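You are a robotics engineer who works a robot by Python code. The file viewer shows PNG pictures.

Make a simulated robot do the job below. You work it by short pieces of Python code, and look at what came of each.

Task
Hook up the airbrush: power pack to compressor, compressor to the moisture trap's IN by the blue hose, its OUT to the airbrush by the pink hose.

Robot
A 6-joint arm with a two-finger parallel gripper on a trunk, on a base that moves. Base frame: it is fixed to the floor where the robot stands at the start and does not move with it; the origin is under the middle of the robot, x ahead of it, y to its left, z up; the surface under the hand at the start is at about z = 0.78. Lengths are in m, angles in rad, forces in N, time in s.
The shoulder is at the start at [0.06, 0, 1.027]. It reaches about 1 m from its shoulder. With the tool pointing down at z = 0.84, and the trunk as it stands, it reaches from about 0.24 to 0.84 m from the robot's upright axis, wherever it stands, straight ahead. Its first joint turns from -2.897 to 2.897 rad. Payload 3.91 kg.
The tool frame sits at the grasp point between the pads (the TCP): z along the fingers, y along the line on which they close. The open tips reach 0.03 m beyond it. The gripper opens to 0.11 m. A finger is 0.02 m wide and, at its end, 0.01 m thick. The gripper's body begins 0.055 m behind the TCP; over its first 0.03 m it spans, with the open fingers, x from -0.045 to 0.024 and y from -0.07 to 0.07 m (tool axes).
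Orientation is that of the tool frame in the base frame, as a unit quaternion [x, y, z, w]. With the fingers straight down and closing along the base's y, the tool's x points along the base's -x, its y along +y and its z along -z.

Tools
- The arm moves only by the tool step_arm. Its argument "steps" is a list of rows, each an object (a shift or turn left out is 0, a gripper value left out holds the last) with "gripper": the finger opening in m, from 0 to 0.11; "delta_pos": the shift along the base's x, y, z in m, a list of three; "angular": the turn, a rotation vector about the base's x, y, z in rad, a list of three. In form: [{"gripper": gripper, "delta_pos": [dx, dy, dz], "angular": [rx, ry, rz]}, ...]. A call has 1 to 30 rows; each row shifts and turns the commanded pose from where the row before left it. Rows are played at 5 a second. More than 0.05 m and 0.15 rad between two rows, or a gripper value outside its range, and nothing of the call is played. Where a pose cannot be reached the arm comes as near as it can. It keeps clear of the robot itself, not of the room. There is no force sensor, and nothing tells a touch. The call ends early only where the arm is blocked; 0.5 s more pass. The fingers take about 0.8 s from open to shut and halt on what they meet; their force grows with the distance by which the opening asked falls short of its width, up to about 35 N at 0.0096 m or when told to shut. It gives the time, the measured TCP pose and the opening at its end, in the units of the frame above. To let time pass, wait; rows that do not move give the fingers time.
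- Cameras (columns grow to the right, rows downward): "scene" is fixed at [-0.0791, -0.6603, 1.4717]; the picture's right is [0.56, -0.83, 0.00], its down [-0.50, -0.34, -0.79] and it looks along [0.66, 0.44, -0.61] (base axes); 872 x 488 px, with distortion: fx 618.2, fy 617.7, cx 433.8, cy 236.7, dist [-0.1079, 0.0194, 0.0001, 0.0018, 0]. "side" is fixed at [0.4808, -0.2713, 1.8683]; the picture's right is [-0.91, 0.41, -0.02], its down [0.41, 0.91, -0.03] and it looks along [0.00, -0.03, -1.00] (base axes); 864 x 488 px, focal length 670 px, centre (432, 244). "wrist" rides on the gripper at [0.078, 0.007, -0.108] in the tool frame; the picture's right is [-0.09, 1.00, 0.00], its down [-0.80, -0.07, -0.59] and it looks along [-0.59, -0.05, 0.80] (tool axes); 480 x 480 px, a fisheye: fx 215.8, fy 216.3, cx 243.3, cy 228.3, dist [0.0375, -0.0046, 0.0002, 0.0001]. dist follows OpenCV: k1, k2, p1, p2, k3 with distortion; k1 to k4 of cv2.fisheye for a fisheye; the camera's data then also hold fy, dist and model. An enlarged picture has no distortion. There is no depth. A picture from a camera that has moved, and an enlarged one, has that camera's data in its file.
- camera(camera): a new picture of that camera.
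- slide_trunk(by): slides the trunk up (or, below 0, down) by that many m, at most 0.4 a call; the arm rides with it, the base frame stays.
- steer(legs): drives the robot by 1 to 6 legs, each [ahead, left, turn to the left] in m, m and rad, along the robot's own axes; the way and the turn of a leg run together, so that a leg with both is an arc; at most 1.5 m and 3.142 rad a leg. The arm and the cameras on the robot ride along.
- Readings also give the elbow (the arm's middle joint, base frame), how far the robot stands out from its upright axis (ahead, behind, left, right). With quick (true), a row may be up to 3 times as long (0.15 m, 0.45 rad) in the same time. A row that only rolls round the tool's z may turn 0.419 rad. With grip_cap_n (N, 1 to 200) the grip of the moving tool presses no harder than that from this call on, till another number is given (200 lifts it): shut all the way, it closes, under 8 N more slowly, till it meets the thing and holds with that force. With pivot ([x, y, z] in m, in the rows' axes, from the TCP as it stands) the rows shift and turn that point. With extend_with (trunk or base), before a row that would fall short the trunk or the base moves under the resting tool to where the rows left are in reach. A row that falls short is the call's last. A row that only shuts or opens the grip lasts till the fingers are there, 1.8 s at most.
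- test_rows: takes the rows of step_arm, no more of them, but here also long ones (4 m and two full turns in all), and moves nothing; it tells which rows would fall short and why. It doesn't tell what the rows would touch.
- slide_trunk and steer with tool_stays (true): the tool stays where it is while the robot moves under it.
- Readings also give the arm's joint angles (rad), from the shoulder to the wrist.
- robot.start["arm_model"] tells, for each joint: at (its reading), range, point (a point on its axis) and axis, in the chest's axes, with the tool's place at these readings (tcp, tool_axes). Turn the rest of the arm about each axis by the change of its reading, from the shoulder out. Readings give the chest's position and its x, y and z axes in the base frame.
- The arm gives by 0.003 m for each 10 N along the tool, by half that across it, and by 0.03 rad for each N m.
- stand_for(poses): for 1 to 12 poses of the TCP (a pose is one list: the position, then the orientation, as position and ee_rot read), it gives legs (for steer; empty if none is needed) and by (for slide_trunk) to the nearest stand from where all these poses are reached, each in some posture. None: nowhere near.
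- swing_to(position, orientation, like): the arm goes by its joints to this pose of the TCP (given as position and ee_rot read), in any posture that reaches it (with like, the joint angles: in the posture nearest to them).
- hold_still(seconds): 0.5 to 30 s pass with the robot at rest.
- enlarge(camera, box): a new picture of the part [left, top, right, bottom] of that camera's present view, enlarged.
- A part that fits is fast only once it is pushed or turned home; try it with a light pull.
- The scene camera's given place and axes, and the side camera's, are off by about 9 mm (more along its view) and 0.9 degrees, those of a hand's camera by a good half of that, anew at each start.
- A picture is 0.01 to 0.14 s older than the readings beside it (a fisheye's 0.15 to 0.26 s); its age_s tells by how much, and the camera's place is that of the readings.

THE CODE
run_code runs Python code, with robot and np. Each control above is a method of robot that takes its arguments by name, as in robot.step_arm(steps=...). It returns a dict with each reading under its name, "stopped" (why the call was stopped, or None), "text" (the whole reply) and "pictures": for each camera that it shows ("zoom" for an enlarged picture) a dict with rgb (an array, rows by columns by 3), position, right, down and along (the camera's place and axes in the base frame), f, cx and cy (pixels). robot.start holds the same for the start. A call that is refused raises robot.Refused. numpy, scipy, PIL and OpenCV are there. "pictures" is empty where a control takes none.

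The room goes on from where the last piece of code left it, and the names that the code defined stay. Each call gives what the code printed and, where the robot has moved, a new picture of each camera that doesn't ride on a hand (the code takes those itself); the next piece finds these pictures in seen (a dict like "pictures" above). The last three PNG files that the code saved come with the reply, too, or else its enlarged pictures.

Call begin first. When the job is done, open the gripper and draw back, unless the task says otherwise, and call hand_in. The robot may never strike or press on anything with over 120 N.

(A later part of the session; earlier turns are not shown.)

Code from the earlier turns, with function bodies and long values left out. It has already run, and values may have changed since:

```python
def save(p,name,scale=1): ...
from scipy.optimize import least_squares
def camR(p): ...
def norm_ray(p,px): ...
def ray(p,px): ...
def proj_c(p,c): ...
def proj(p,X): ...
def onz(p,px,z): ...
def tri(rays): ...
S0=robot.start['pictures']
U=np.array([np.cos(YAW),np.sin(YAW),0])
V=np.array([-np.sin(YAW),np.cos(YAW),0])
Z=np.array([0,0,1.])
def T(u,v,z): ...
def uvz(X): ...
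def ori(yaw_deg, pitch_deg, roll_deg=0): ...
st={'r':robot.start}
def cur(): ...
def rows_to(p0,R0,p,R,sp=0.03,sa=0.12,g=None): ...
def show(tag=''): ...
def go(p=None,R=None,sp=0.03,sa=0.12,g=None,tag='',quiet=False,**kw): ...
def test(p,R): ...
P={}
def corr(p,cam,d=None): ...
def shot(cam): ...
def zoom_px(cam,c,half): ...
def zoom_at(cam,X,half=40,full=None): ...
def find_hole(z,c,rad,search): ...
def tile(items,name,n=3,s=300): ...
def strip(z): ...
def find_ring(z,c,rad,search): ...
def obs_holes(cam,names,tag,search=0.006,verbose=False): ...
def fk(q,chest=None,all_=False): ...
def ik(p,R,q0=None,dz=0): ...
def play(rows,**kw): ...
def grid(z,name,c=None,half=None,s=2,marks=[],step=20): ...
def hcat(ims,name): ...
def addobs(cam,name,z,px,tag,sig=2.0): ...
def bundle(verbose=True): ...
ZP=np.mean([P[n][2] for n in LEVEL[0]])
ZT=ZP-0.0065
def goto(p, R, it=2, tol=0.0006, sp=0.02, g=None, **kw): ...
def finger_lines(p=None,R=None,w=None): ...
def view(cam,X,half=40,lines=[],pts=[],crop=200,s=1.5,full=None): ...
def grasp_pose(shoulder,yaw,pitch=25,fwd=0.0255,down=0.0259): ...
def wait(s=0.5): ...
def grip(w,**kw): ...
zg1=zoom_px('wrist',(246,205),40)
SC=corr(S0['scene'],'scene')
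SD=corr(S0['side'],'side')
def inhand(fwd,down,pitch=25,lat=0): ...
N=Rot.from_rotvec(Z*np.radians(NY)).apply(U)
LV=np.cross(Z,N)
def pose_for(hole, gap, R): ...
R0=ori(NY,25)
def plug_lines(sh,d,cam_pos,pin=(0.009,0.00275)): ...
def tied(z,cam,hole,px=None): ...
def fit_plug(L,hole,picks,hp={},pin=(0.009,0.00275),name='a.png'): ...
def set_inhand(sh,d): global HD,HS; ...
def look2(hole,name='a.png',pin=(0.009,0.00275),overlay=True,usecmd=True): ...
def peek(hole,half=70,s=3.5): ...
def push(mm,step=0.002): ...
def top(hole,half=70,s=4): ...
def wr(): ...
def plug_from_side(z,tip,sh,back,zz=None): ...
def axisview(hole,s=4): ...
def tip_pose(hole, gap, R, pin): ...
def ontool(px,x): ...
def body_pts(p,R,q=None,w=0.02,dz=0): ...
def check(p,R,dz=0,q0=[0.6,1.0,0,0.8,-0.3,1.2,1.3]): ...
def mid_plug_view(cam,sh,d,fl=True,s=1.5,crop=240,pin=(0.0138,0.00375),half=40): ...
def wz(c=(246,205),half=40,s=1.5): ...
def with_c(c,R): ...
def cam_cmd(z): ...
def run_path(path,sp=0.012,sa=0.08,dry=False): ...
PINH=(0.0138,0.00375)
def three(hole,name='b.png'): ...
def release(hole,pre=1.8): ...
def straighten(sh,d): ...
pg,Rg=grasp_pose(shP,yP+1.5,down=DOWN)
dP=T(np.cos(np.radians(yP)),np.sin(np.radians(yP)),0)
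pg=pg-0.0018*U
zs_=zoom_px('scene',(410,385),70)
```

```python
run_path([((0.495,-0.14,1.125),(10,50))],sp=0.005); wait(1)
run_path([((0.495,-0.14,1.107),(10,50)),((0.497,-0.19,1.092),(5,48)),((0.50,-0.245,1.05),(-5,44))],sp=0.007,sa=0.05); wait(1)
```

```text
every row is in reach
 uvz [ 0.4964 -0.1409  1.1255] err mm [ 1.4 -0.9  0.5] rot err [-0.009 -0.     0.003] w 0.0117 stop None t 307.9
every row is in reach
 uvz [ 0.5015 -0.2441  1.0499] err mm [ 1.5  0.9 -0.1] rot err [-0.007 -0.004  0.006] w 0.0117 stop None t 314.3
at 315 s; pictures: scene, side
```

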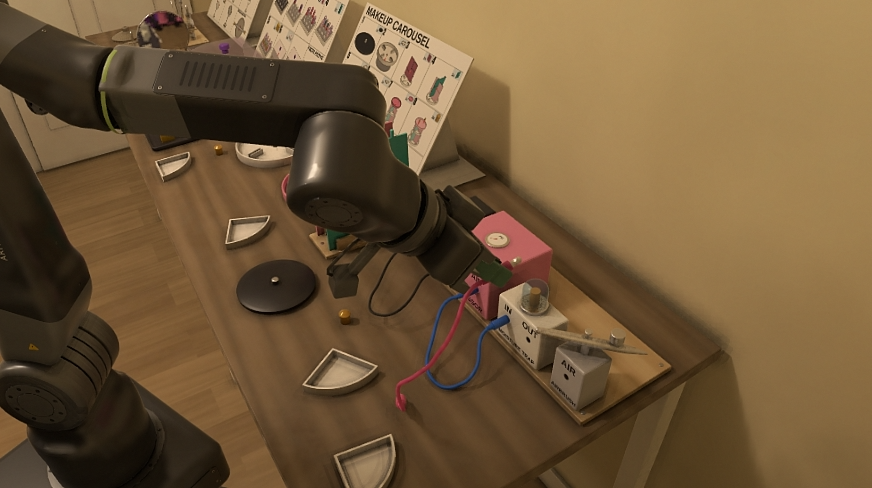

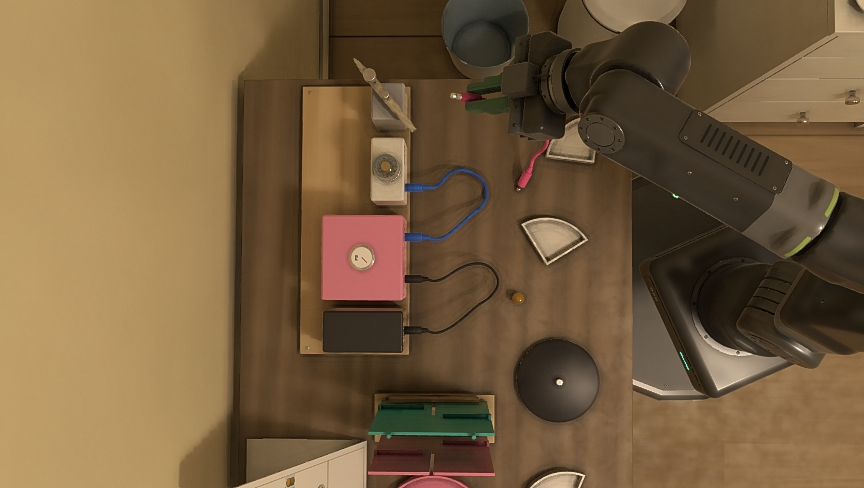

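```python
run_path([((0.55,-0.28,1.035),(-15,40)),((0.575,-0.30,0.995),(-20,35))],sp=0.007,sa=0.05); wait(1)
save(shot('wrist'),'w.png',1.5)
```

```text
every row is in reach
 uvz [ 0.5767 -0.3009  0.9929] err mm [ 1.7 -0.9 -2.1] rot err [-0.002  0.     0.008] w 0.0117 stop None t 319.1
at 320 s; pictures: scene, side, w.png
```

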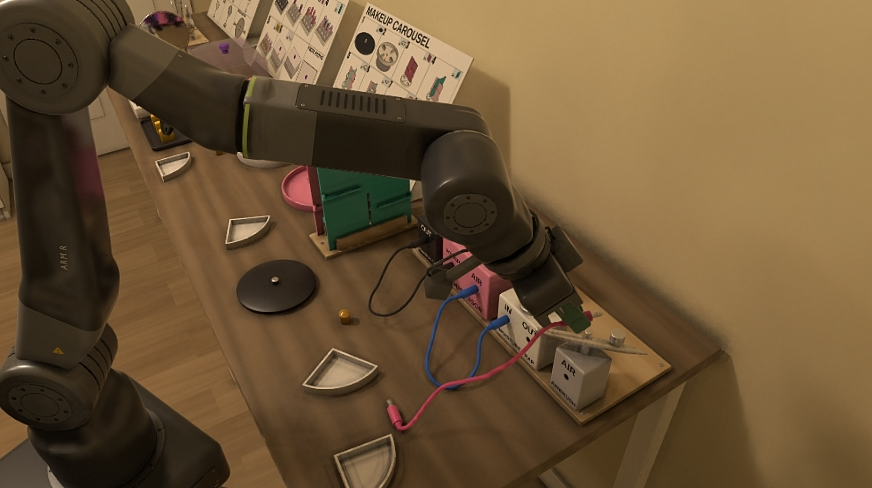

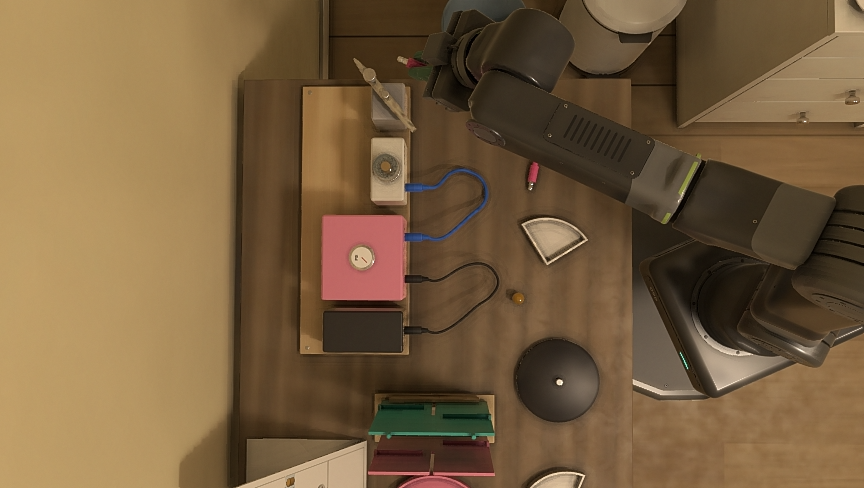

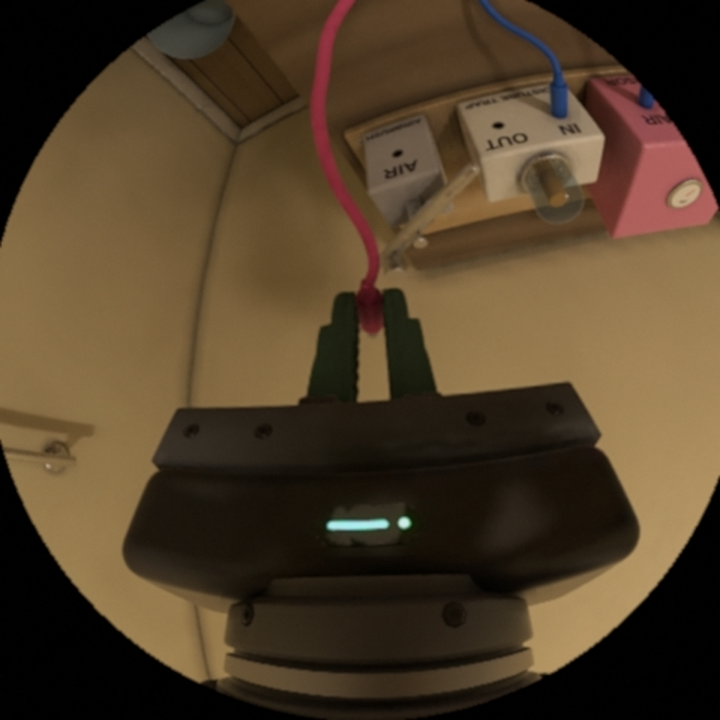

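```python
run_path([((0.625,-0.31,1.0),(-20,35))],sp=0.006,sa=0.05); wait(0.5)
i1=grid(zoom_px('scene',(420,410),70),None,None,None,0.9,step=80)
run_path([((0.585,-0.36,0.955),(-5,30)),((0.55,-0.36,0.90),(8,27))],sp=0.007,sa=0.05); wait(1)
hcat([i1,grid(zoom_px('scene',(420,410),70),None,None,None,0.9,step=80)],'a.png')
```

```text
every row is in reach
 uvz [ 0.6271 -0.3087  0.9997] err mm [ 2.1  1.3 -0.3] rot err [-0.003 -0.001  0.01 ] w 0.0117 stop None t 322.4
every row is in reach
 uvz [ 0.5516 -0.3597  0.8982] err mm [ 1.6  0.3 -1.8] rot err [ 0.001 -0.002  0.008] w 0.0117 stop None t 328.1
at 329 s; pictures: scene, side, a.png
```

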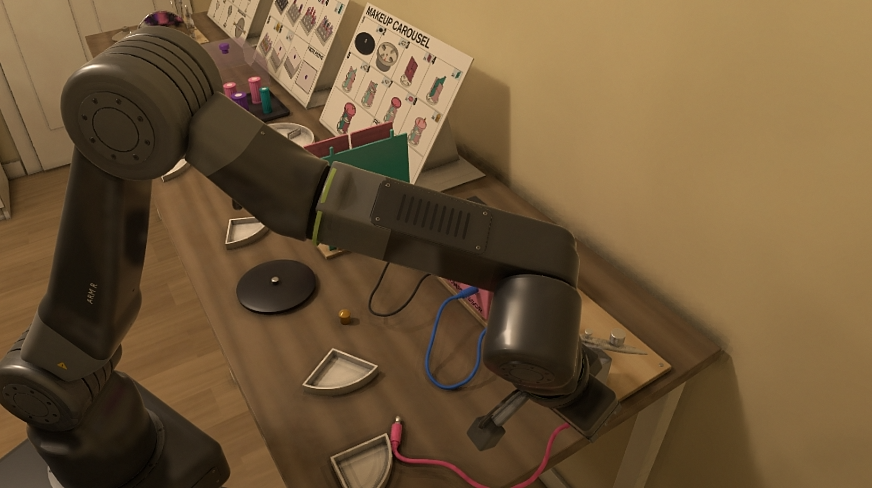

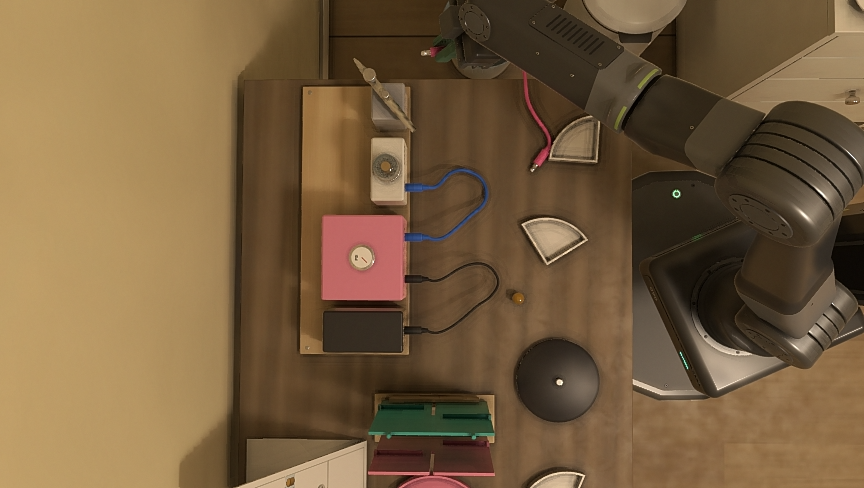

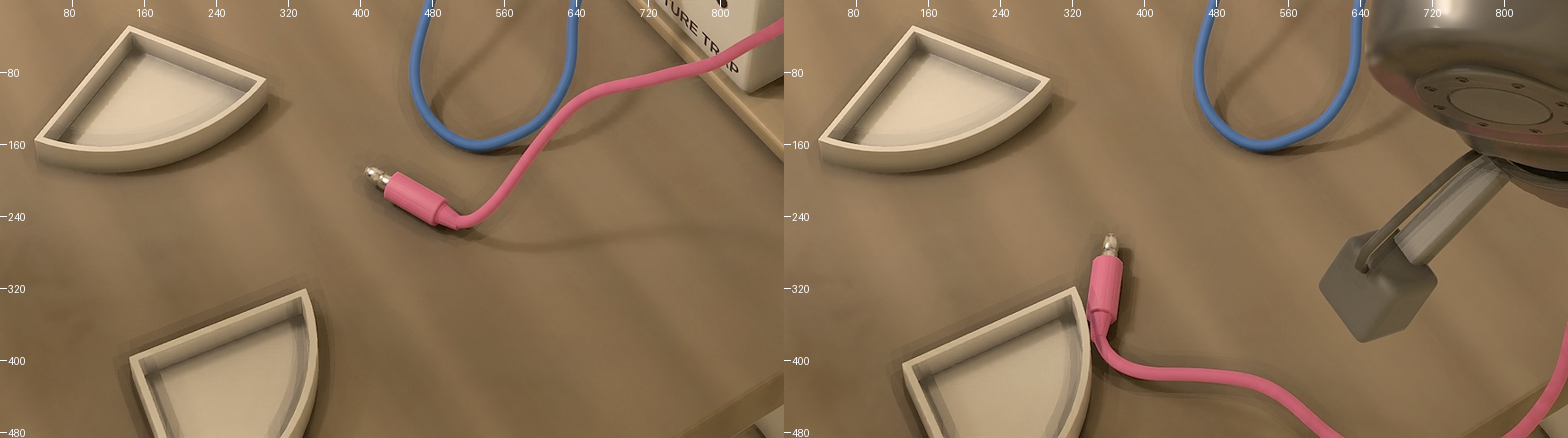

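```python
def trayview():
    return grid(zoom_px('scene',(420,430),58),None,None,None,0.85,step=80)
i0=trayview()
run_path([((0.565,-0.325,0.885),(4,26))],sp=0.005,sa=0.05); wait(1)
hcat([i0,trayview()],'a.png')
```

```text
every row is in reach
 uvz [ 0.5665 -0.3239  0.8826] err mm [ 1.5  1.1 -2.4] rot err [-0.005 -0.006  0.012] w 0.0117 stop None t 331.3
at 333 s; pictures: scene, side, a.png
```

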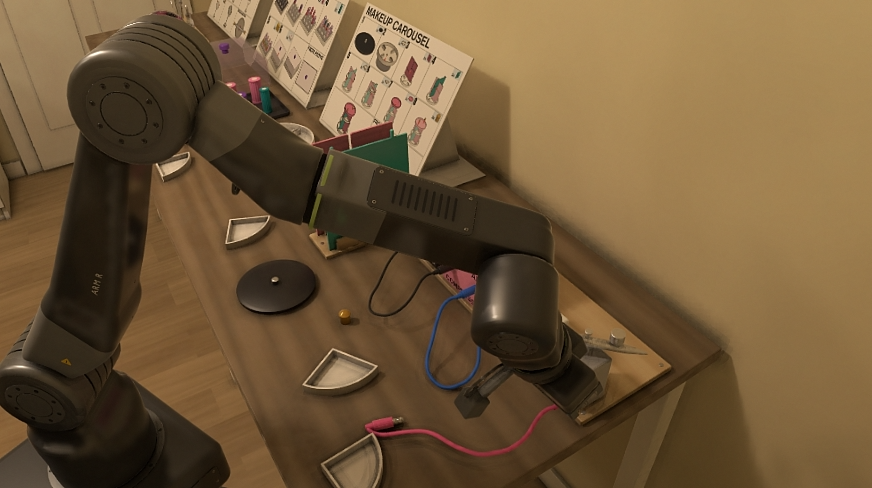

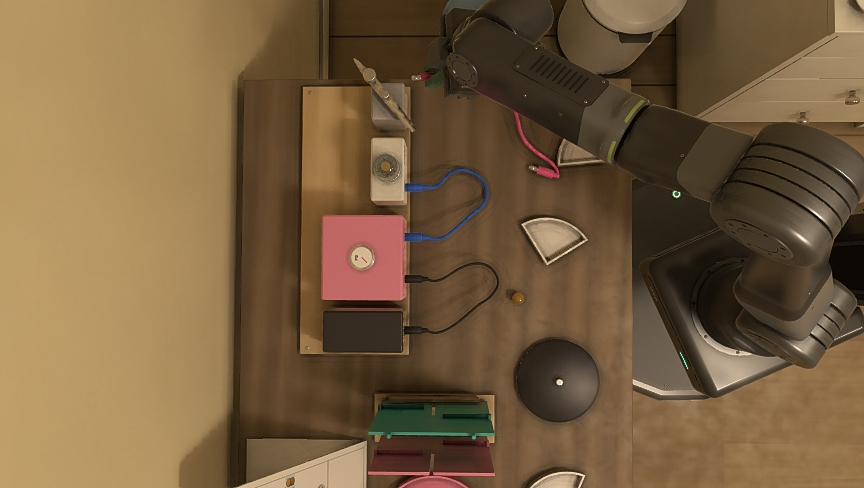

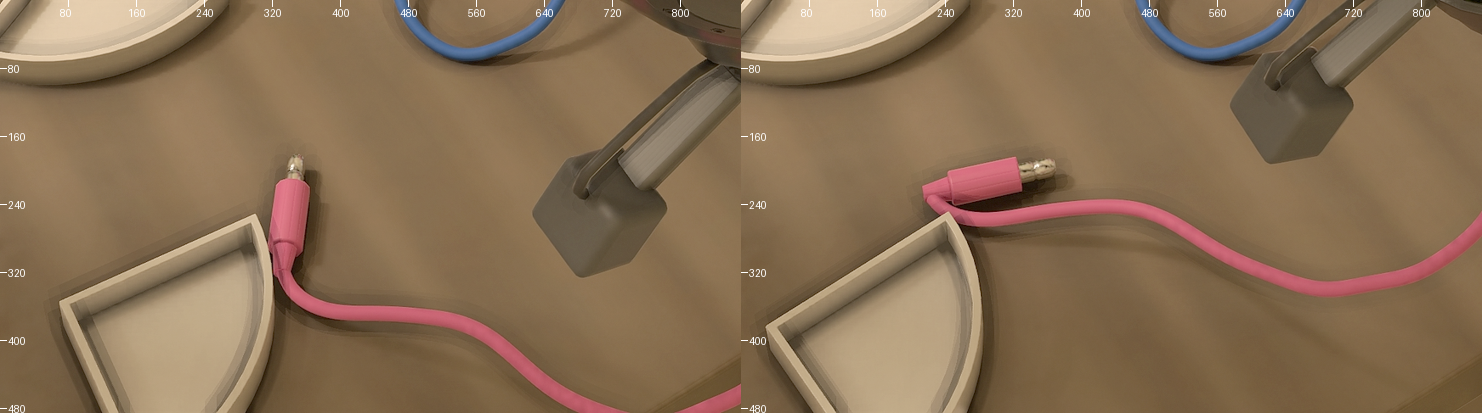

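```python
run_path([((0.565,-0.285,0.885),(2,25))],sp=0.004,sa=0.05); wait(1); i0=trayview()
HS=np.array([-0.0133,0.0009,0.0307])+0.002*(R0.T@N); HD=R0.T@N
go(pose_for(P['aAIR'],0.027,R0),R0,sp=0.004,sa=0.06); wait(1)
hcat([i0,trayview()],'b.png')
L=look2('aAIR',pin=PINH)
```

```text
every row is in reach
 uvz [ 0.5662 -0.2853  0.8835] err mm [ 1.2 -0.3 -1.5] rot err [-0.005 -0.009  0.008] w 0.0117 stop None t 335.2
 uvz [ 0.5625 -0.2877  0.8579] err mm [-0.6 -1.8 -1.9] rot err [-0.005 -0.006  0.011] w 0.0117 stop None t 338.7
at 340 s; pictures: scene, side, b.png, a.png
```

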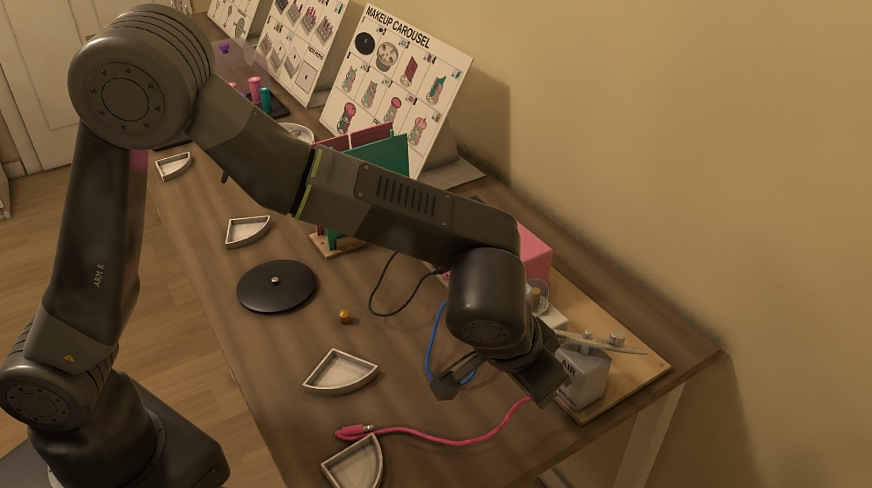

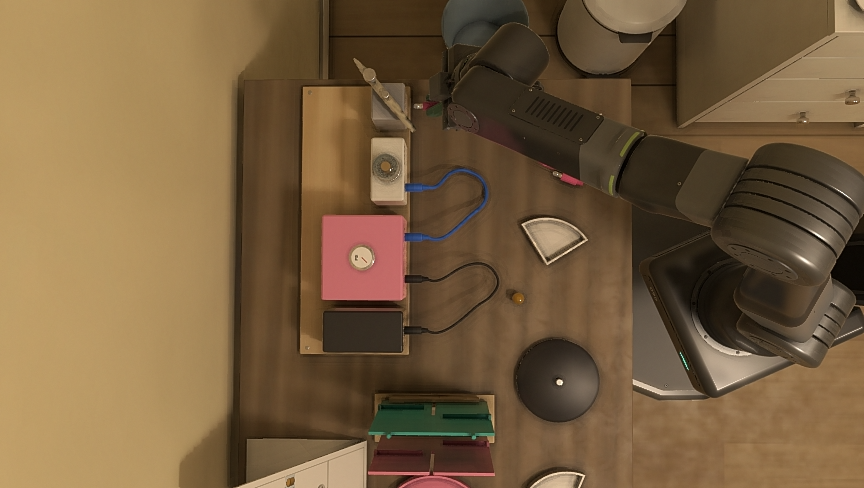

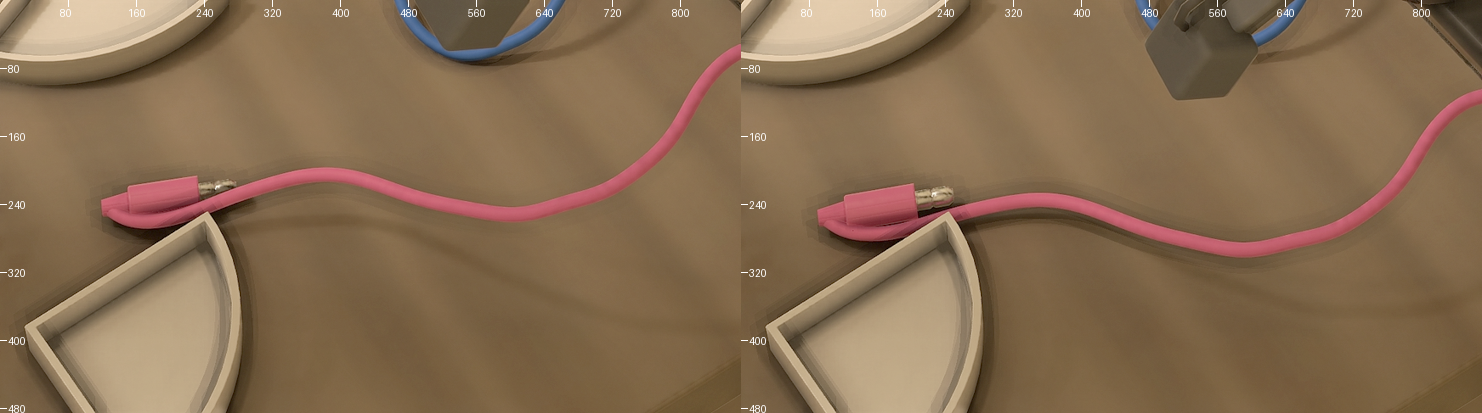

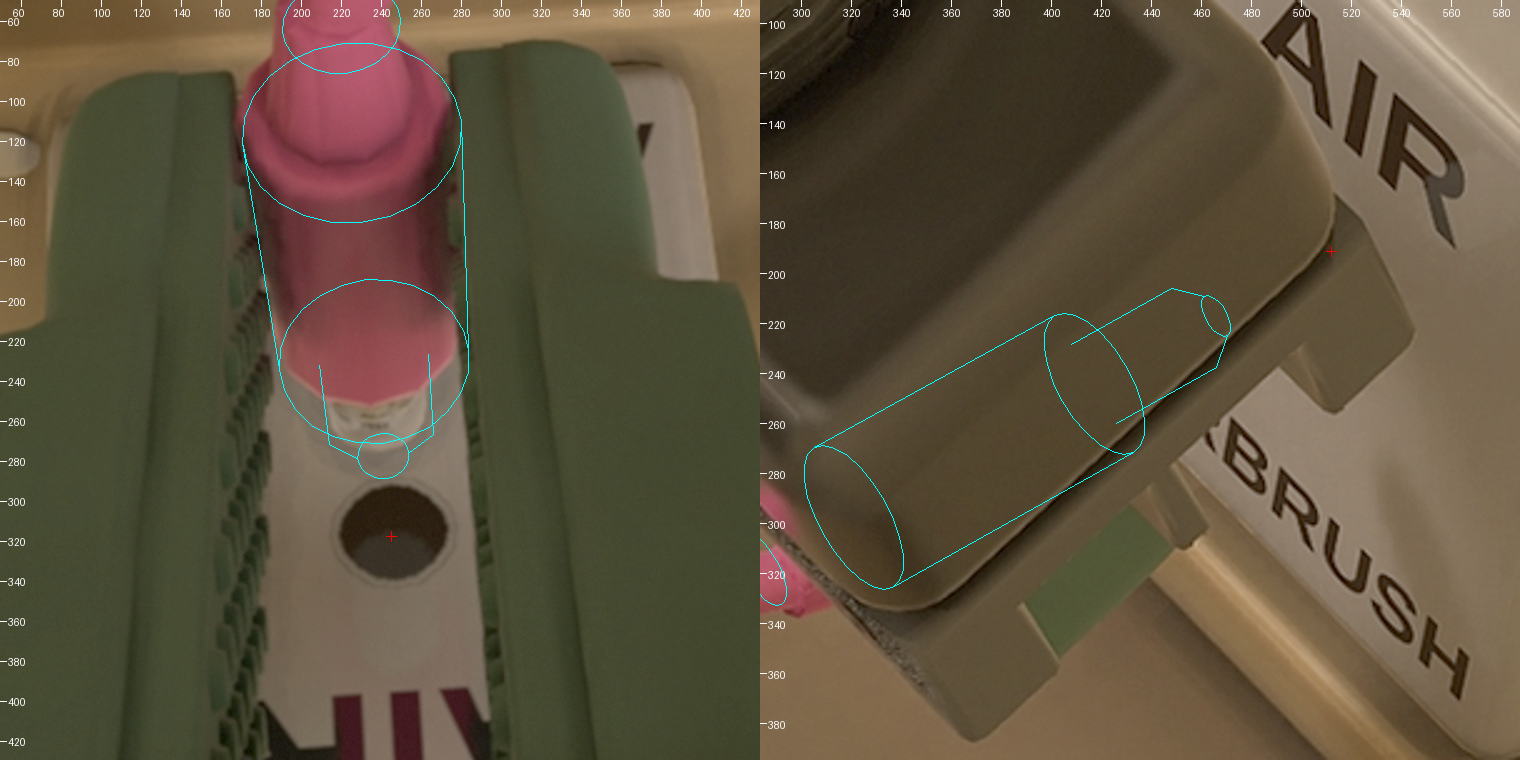

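```python
for n,px in [('t2A',(521,222)),('t2m',(550,217)),('t2n',(573,226)),('t2B',(587,240)),('t1corner',(559,165)),('end',(583,184))]: print(n,uvz(onz(SD,px,ZT+0.01)))
HR=HS-0.0366*HD
def arc_pose(Q,az,phi,rad,yaw,pitch):
    a,f=np.radians(az),np.radians(phi)
    rel=Q+rad*T(np.cos(a)*np.cos(f),np.sin(a)*np.cos(f),np.sin(f))
    return (tuple(uvz(rel-ori(yaw,pitch)@HR)),(yaw,pitch))
Q0=T(0.328,-0.17,ZP)
path=[arc_pose(Q0,-25,22,0.258,-8,27),arc_pose(Q0,-20,38,0.26,-15,35),arc_pose(Q0,-18,56,0.26,-20,42),arc_pose(Q0,-18,72,0.275,-25,45),((0.385,-0.165,1.135),(-25,45))]
for pos,o in path: print(pos,o); check(T(*pos),ori(*o),0,[0.9,0.2,0,1.5,0.1,1,-0.2])
run_path(path,dry=True)
```

```text
t2A [ 0.4344 -0.1092  0.7926]
t2m [ 0.3884 -0.1175  0.7926]
t2n [ 0.3519 -0.1034  0.7926]
t2B [ 0.3297 -0.0813  0.7926]
t1corner [ 0.3744 -0.2007  0.7926]
end [ 0.3362 -0.1705  0.7926]
(np.float64(0.5534), np.float64(-0.2732), np.float64(0.9083)) (-8, 27)
dz 0 q [ 0.91  0.54  0.    1.4   0.22  0.77 -0.47] e 0.0 {'rail': 'u 0.479..0.555 zmin 0.949', 'block': 'u 0.545..0.571 zmin 0.978', 'cam': 'u 0.393..0.458 zmin 0.945', 'wrist': 'u 0.393..0.565 zmin 1.031'}
(np.float64(0.5257), np.float64(-0.2424), np.float64(0.9727)) (-15, 35)
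dz 0 q [ 0.86  0.35  0.    1.54  0.16  0.66 -0.27] e 0.0 {'rail': 'u 0.436..0.526 zmin 1.007', 'block': 'u 0.501..0.536 zmin 1.044', 'cam': 'u 0.358..0.430 zmin 0.990', 'wrist': 'u 0.345..0.511 zmin 1.083'}
(np.float64(0.4685), np.float64(-0.2167), np.float64(1.0287)) (-20, 42)
dz 0 q [ 0.84  0.12  0.    1.69  0.07  0.6  -0.1 ] e 0.0 {'rail': 'u 0.368..0.467 zmin 1.056', 'block': 'u 0.430..0.472 zmin 1.100', 'cam': 'u 0.299..0.373 zmin 1.028', 'wrist': 'u 0.274..0.434 zmin 1.126'}
(np.float64(0.4097), np.float64(-0.1977), np.float64(1.0748)) (-25, 45)
dz 0 q [ 0.81 -0.08  0.    1.78 -0.06  0.66  0.09] e 0.0 {'rail': 'u 0.305..0.411 zmin 1.100', 'block': 'u 0.366..0.412 zmin 1.146', 'cam': 'u 0.244..0.319 zmin 1.067', 'wrist': 'u 0.214..0.369 zmin 1.161'}
(0.385, -0.165, 1.135) (-25, 45)
dz 0 q [ 0.72 -0.2   0.    1.71 -0.13  0.86  0.19] e 0.0 {'rail': 'u 0.280..0.386 zmin 1.160', 'block': 'u 0.341..0.387 zmin 1.206', 'cam': 'u 0.219..0.295 zmin 1.127', 'wrist': 'u 0.191..0.337 zmin 1.213'}
every row is in reach
at 340 s; pictures: scene, side
```

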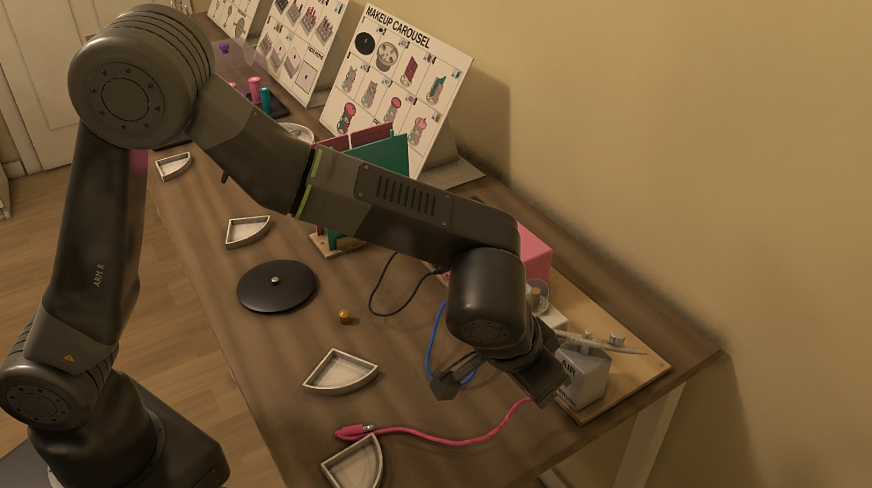

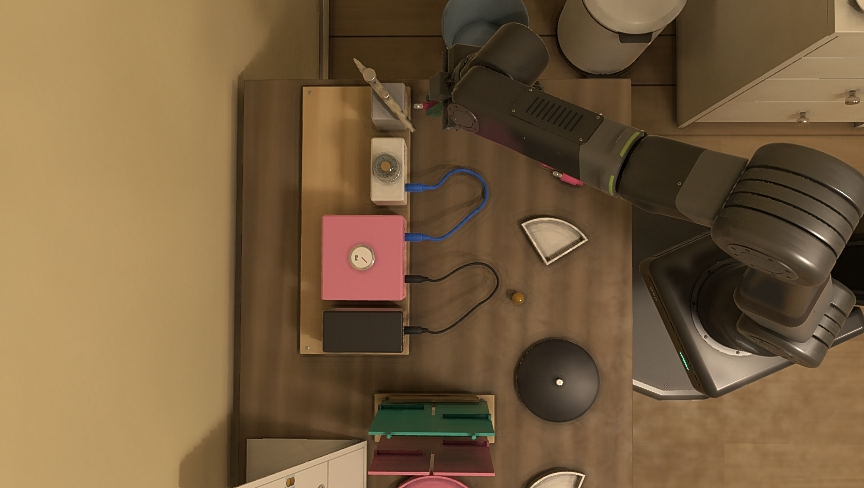

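```python
run_path(path[:3],sp=0.007,sa=0.05); wait(0.5)
def lane(): return grid(zoom_px('scene',(400,420),64),None,None,None,0.85,step=80)
i0=lane()
run_path(path[3:],sp=0.007,sa=0.05); wait(1.5)
hcat([i0,lane()],'a.png')
```

```text
every row is in reach
 uvz [ 0.4699 -0.2162  1.0281] err mm [ 1.4  0.5 -0.6] rot err [-0.002 -0.002  0.003] w 0.0117 stop None t 346.8
every row is in reach
 uvz [ 0.3853 -0.1653  1.1347] err mm [ 0.3 -0.3 -0.3] rot err [-0.008 -0.001  0.009] w 0.0117 stop None t 354.7
at 357 s; pictures: scene, side, a.png
```

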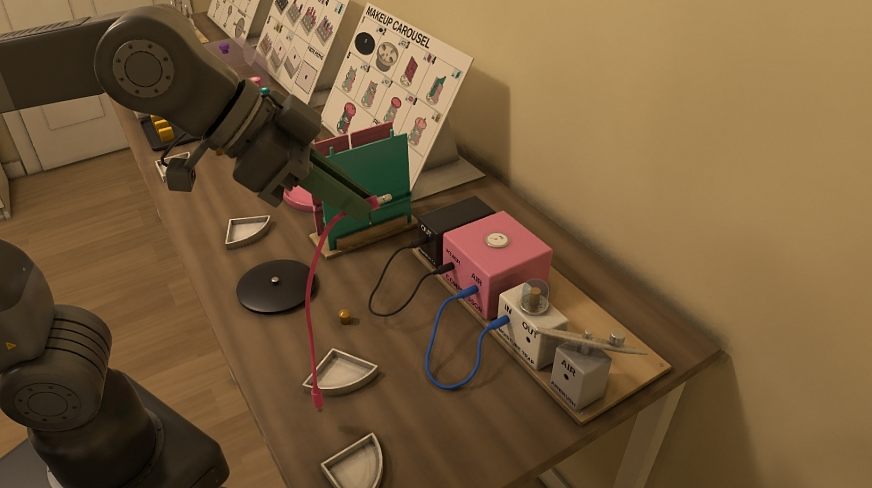

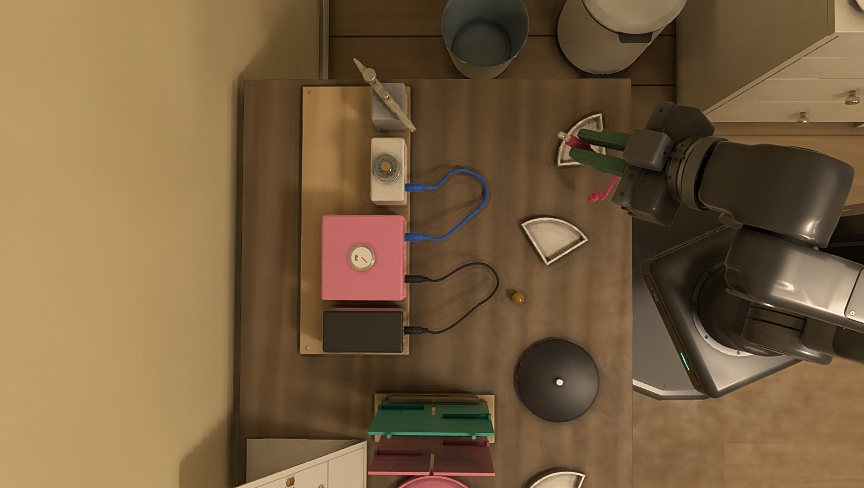

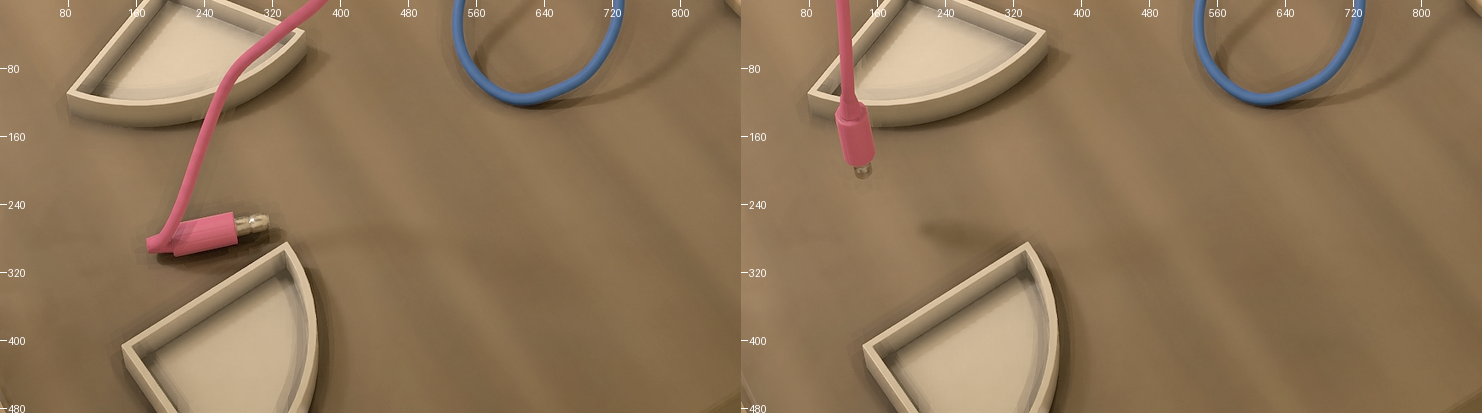

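```python
X,e=tri([ray(SD,(590,199)),ray(SC,(321,410))]); print('tip',uvz(X),e)
off=st['cp']-X
tgt=T(0.297,-0.112,ZT+0.012)+off; print(uvz(tgt))
u_,v_,z_=uvz(tgt)
run_path([((u_,v_,z_+0.01),(-25,45)),((u_,v_,z_),(-25,45))],sp=0.005); wait(1); i0=lane()
run_path([((u_,v_,z_-0.016),(-25,45)),((u_+0.03,v_-0.05,z_-0.022),(-28,45)),((u_+0.065,v_-0.09,z_-0.045),(-30,44))],sp=0.005); wait(0.5)
hcat([i0,lane()],'a.png')
```

```text
tip [ 0.3308 -0.1453  0.8126] [np.float64(0.0015604237437699176), np.float64(0.0015604237437699228)]
[ 0.3512 -0.1317  1.117 ]
every row is in reach
 uvz [ 0.3517 -0.133   1.1164] err mm [ 0.5 -1.3 -0.6] rot err [-0.011 -0.004  0.009] w 0.0117 stop None t 359.6
every row is in reach
 uvz [ 0.4178 -0.2226  1.0717] err mm [ 1.6 -0.9 -0.3] rot err [-0.009 -0.005  0.003] w 0.0117 stop None t 367.1
at 368 s; pictures: scene, side, a.png
```

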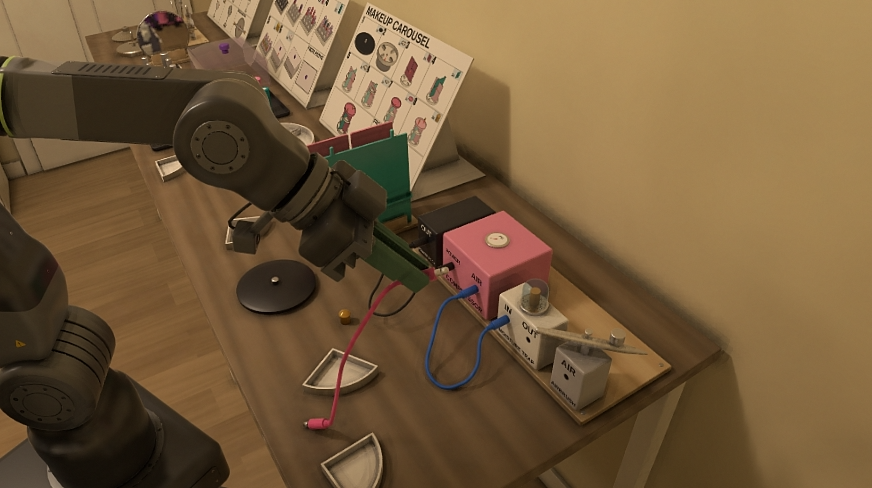

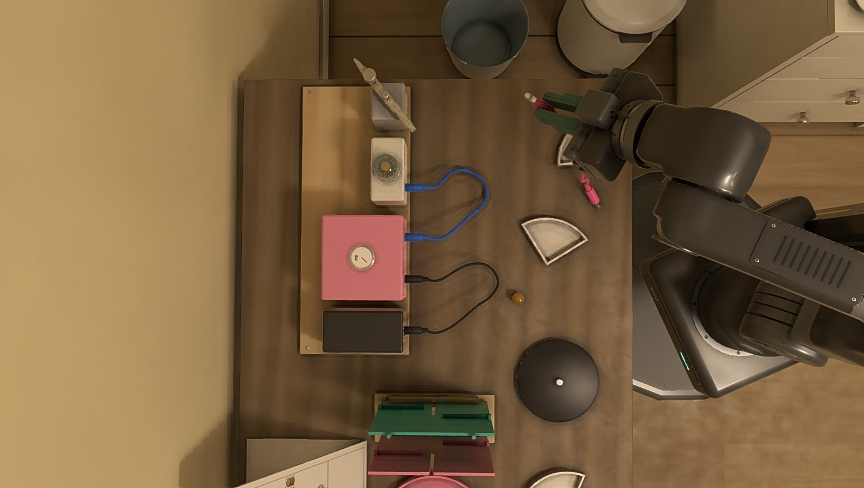

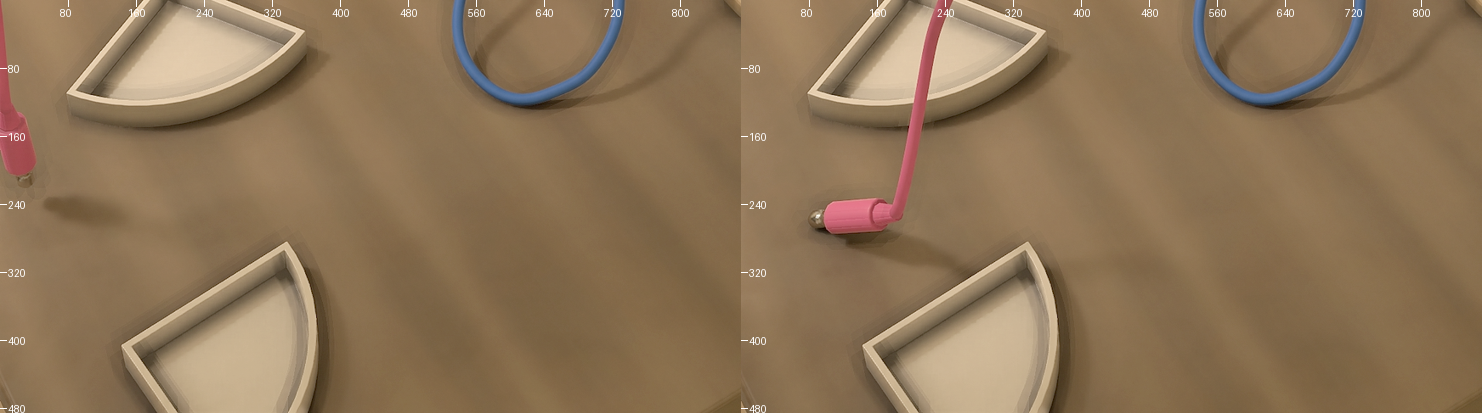

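```python
Q=T(0.337,-0.168,ZP)
path=[arc_pose(Q,-25,58,0.26,-25,42),arc_pose(Q,-24,40,0.26,-18,35),arc_pose(Q,-28,24,0.257,-8,27)]
print(path)
run_path(path,sp=0.006,sa=0.05); wait(0.5); i0=lane()
go(pose_for(P['aAIR'],0.024,R0)+0.001*Z+0.001*V,R0,sp=0.005,sa=0.05); wait(1)
hcat([i0,lane()],'b.png')
def look3(hole,name='a.png',pin=PINH,overlay=True):
    p,R=(st['cp'],st['cR']); sh=p+R@HS; d=R@HD; out={}; ims=[]
    for cam in ('wrist','side'):
        full=shot(cam) if cam=='wrist' else S0[cam]
        cpos=corr(full,cam)['position']
        z,im=view(cam,(sh-0.02*d+P[hole])/2,40,plug_lines(sh,d,cpos,pin) if overlay else [],[P[hole]],190 if cam=='wrist' else 110,2 if cam=='wrist' else 3.4,full)
        out[cam]=z; ims.append(im)
    hcat(ims,name); return out
L=look3('aAIR',overlay=False)
```

```text
[((np.float64(0.4639), np.float64(-0.2282), np.float64(1.0337)), (-25, 42)), ((np.float64(0.524), np.float64(-0.2516), np.float64(0.9798)), (-18, 35)), ((np.float64(0.5529), np.float64(-0.2803), np.float64(0.9162)), (-8, 27))]
every row is in reach
 uvz [ 0.553  -0.2794  0.9148] err mm [ 0.1  0.9 -1.4] rot err [-0.002 -0.005  0.008] w 0.0117 stop None t 377.2
 uvz [ 0.5654 -0.2847  0.8597] err mm [-0.7  0.2 -1.1] rot err [-0.002  0.002  0.009] w 0.0117 stop None t 380.6
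at 382 s; pictures: scene, side, b.png, a.png
```

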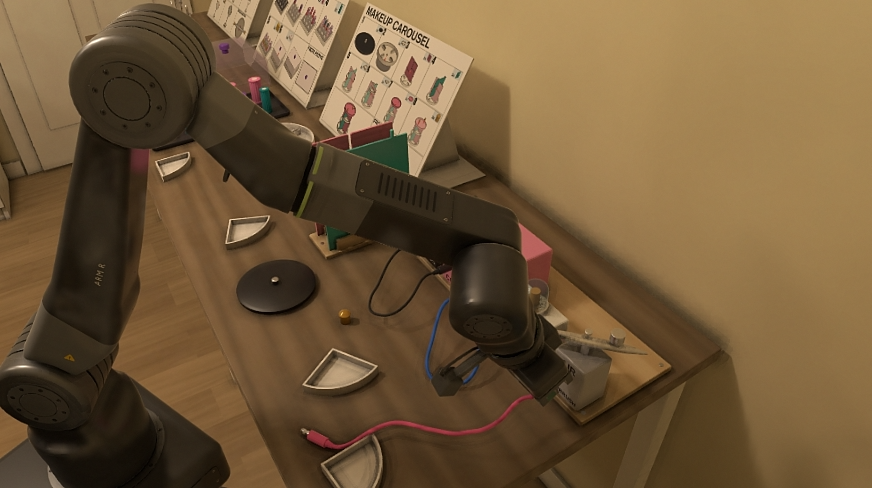

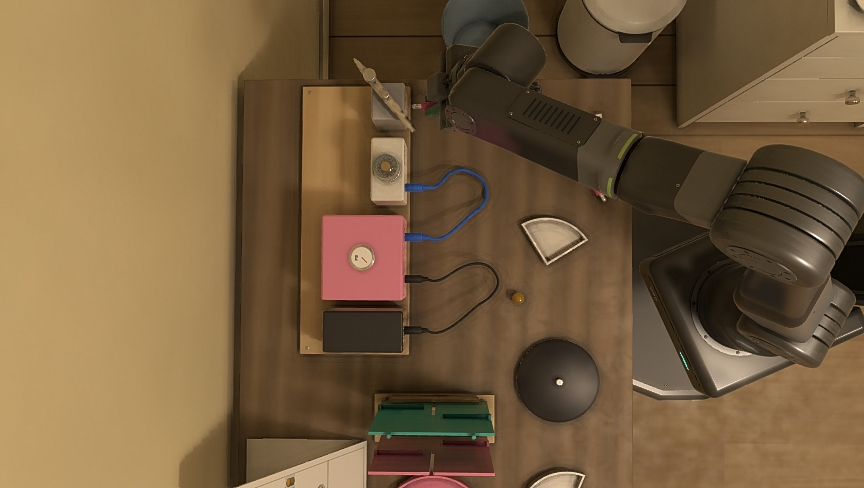

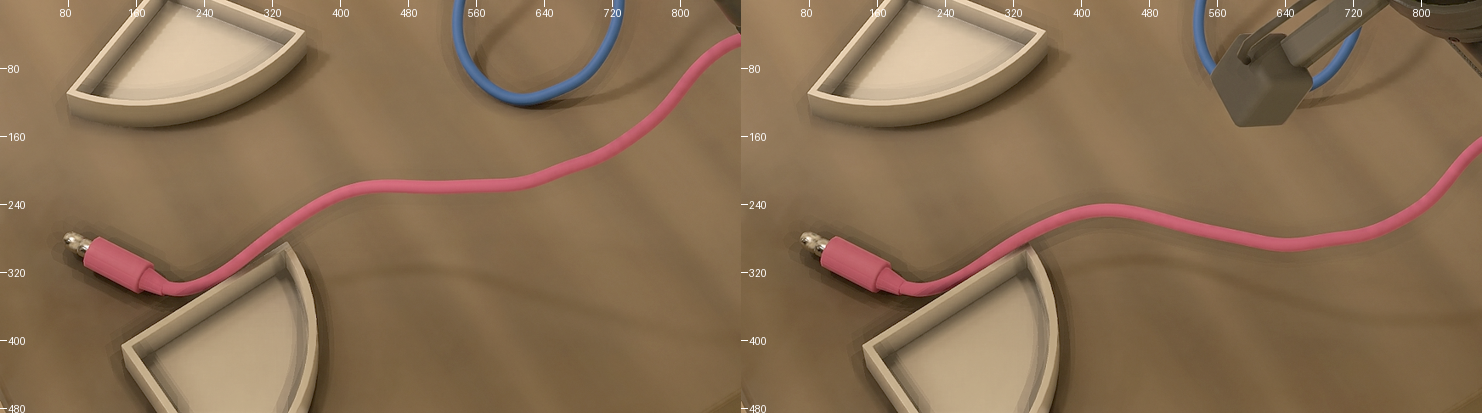

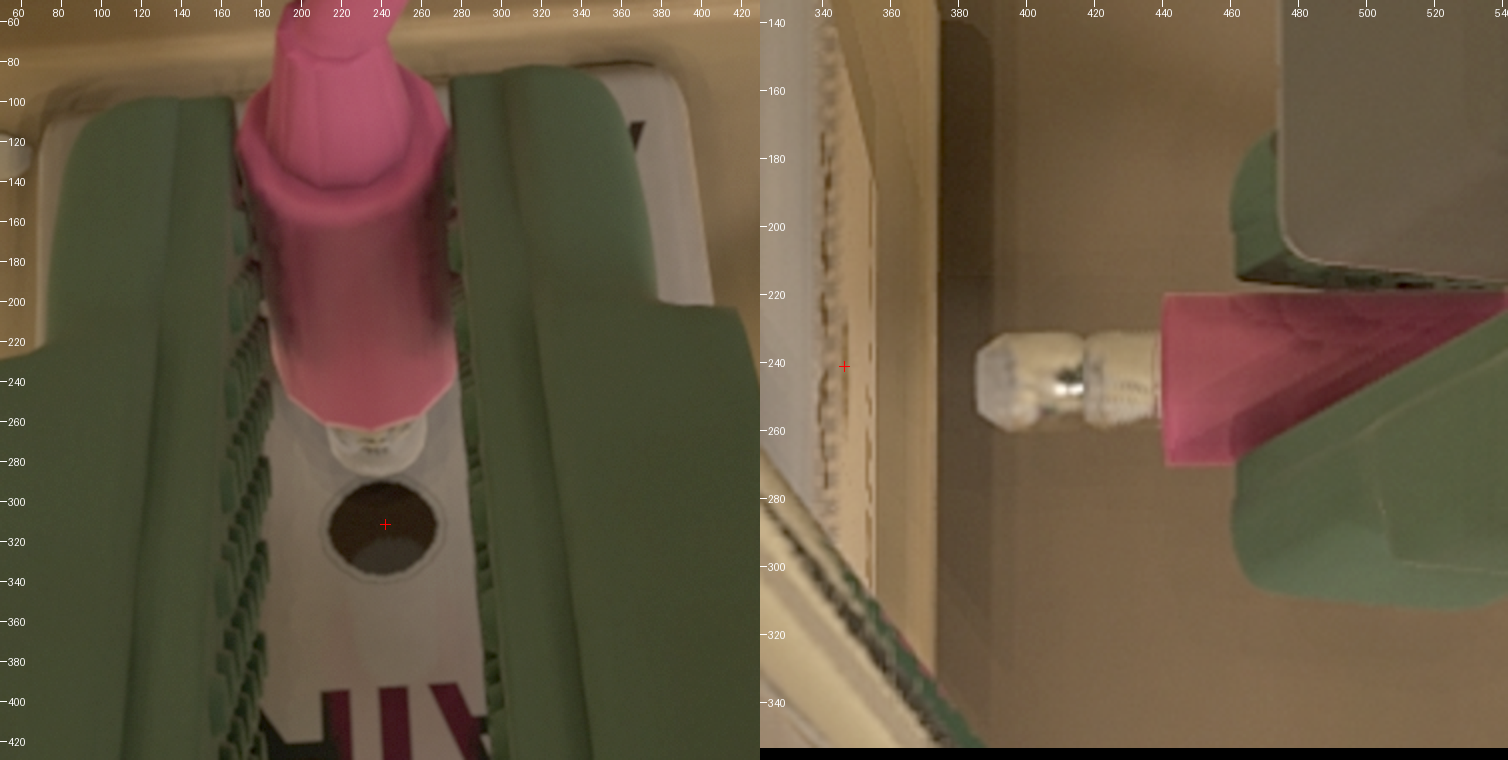

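```python
def fit_plug2(L,hole,picks,hp,pin=PINH):
    p,R=st['cp'],st['cR']; sh0=p+R@HS; d0=R@HD
    cams={c:(tied(L[c],c,hole,hp[c]) if c in hp else corr(L[c],c)) for c in L}
    def res(x):
        sh=sh0+x[:3]; d=d0+x[3]*LV+x[4]*Z; d/=np.linalg.norm(d); out=[]
        for c,a,px in picks:
            o,r=ray(cams[c],px); out+=list(np.cross(sh+a*d-o,r)/0.00025)
        return np.r_[out,x[3:]/0.02,x[:3]/0.005]
    s=least_squares(res,np.zeros(5),x_scale=[.001,.001,.001,.03,.03]); x=s.x
    sh=sh0+x[:3]; d=d0+x[3]*LV+x[4]*Z; d/=np.linalg.norm(d); e=sh+pin[0]*d-P[hole]
    print('res',np.round(s.fun[:-5]*0.25,2)); print('tip rel hole',np.round(np.array([e@N,e@LV,e[2]])*1000,2),'dir',np.degrees([d@LV,d[2]]).round(2))
    return sh,d
hs=proj(corr(L['side'],'side'),P['aAIR'])+np.array([-1.5,0.8])
sh,d=fit_plug2(L,'aAIR',[('side',0.0138,(385.5,245.7)),('side',0,(440,245.3)),('wrist',0.0103,(237.8,266)),('wrist',-0.0266,(221.5,117))],{'wrist':(240.5,313.8),'side':hs})
set_inhand(sh,d)
go(tip_pose('aAIR',0.0177,st['cR'],0.0138),sp=0.004); wait()
hcat([top('aAIR'),grid(zoom_px('wrist',(246,212),40),None,(250,320),70,4,step=10)],'a.png')
```

```text
wrist hole px [240.5 313.8] shift mm [-0.15  0.29 -0.28]
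side hole px [344.7 242.2] shift mm [-0.38 -0.2   0.02]
res [ 0.13 -0.04  0.    0.2  -0.05 -0.   -0.11  0.07 -0.23 -0.09 -0.09 -0.05]
tip rel hole [-10.29   0.64  -0.56] dir [ 0.33 -1.12]
 uvz [ 0.5731 -0.2851  0.8601] err mm [ 0.6  0.4 -1.2] rot err [-0.002  0.002  0.007] w 0.0117 stop None t 382.4
at 383 s; pictures: scene, side, a.png
```

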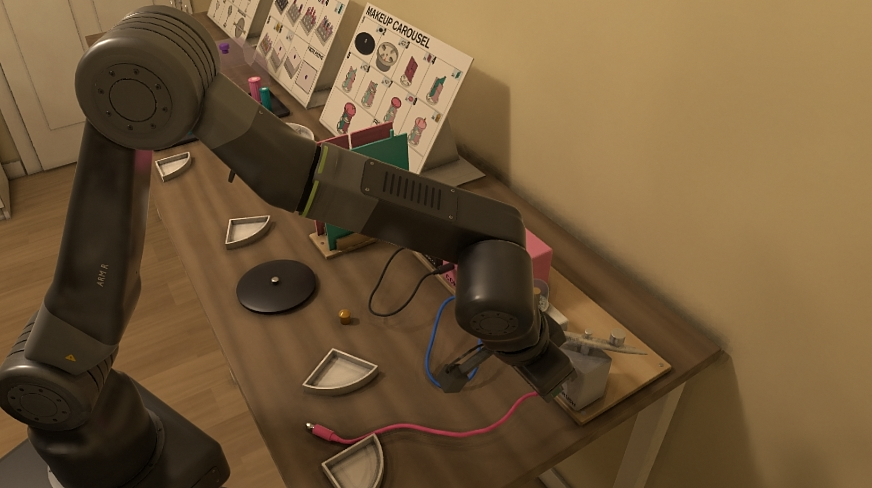

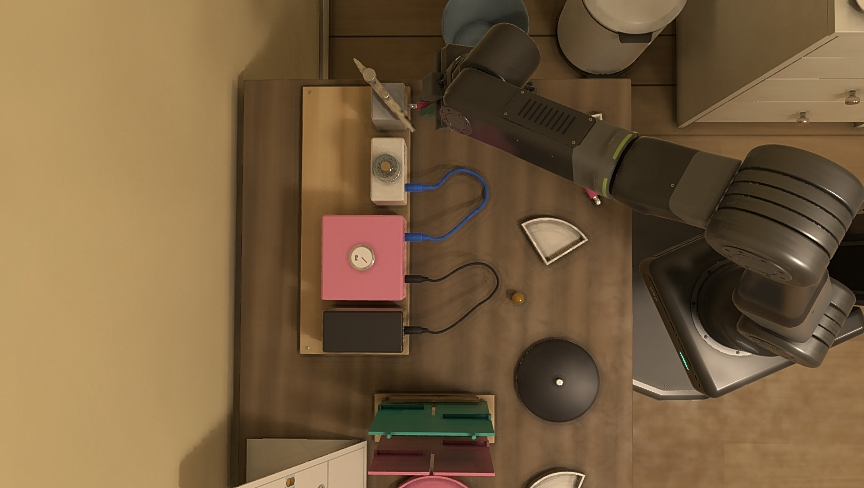

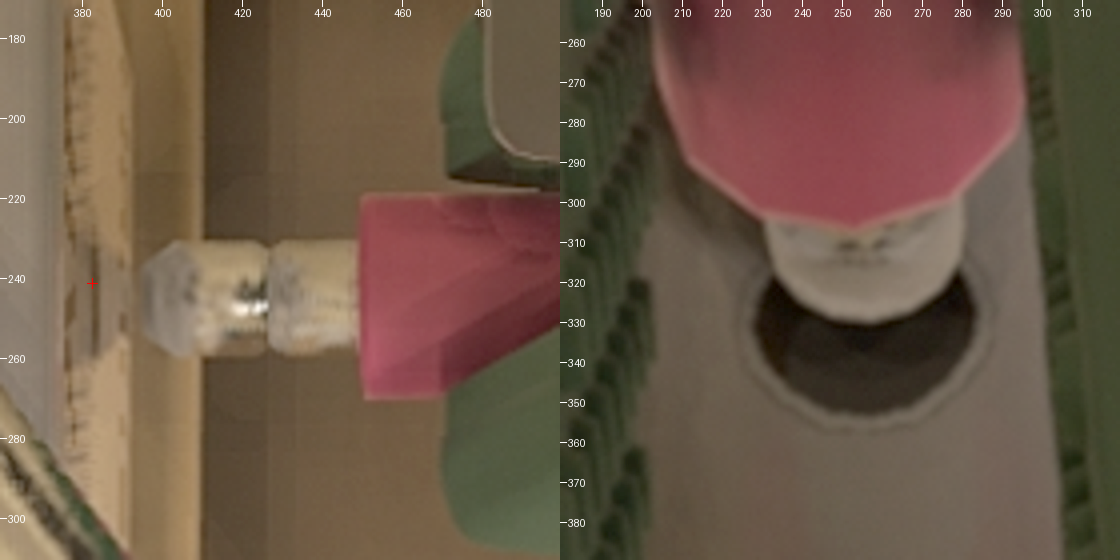

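```python
go(st['cp']-0.00045*V,quiet=True)
ims=[]
for mm in (11,5,3,2):
    push(mm); ims.append(top('aAIR',60,3.3))
hcat(ims,'a.png')
```

```text
push uvz [ 0.5828 -0.2853  0.8608] err mm [-0.7  0.6 -0.5] rot err [-0.     0.004  0.011] w 0.0117 stop None t 385.9
push uvz [ 0.5857 -0.2862  0.8617] err mm [-2.8 -0.4  0.4] rot err [0.002 0.008 0.012] w 0.0117 stop None t 387.6
push uvz [ 0.5888 -0.2863  0.8613] err mm [-2.7 -0.5  0. ] rot err [0.003 0.007 0.01 ] w 0.0117 stop None t 389.4
push uvz [ 0.5898 -0.2859  0.8609] err mm [-3.7 -0.1 -0.4] rot err [0.004 0.005 0.012] w 0.0117 stop None t 390.6
at 391 s; pictures: scene, side, a.png
```

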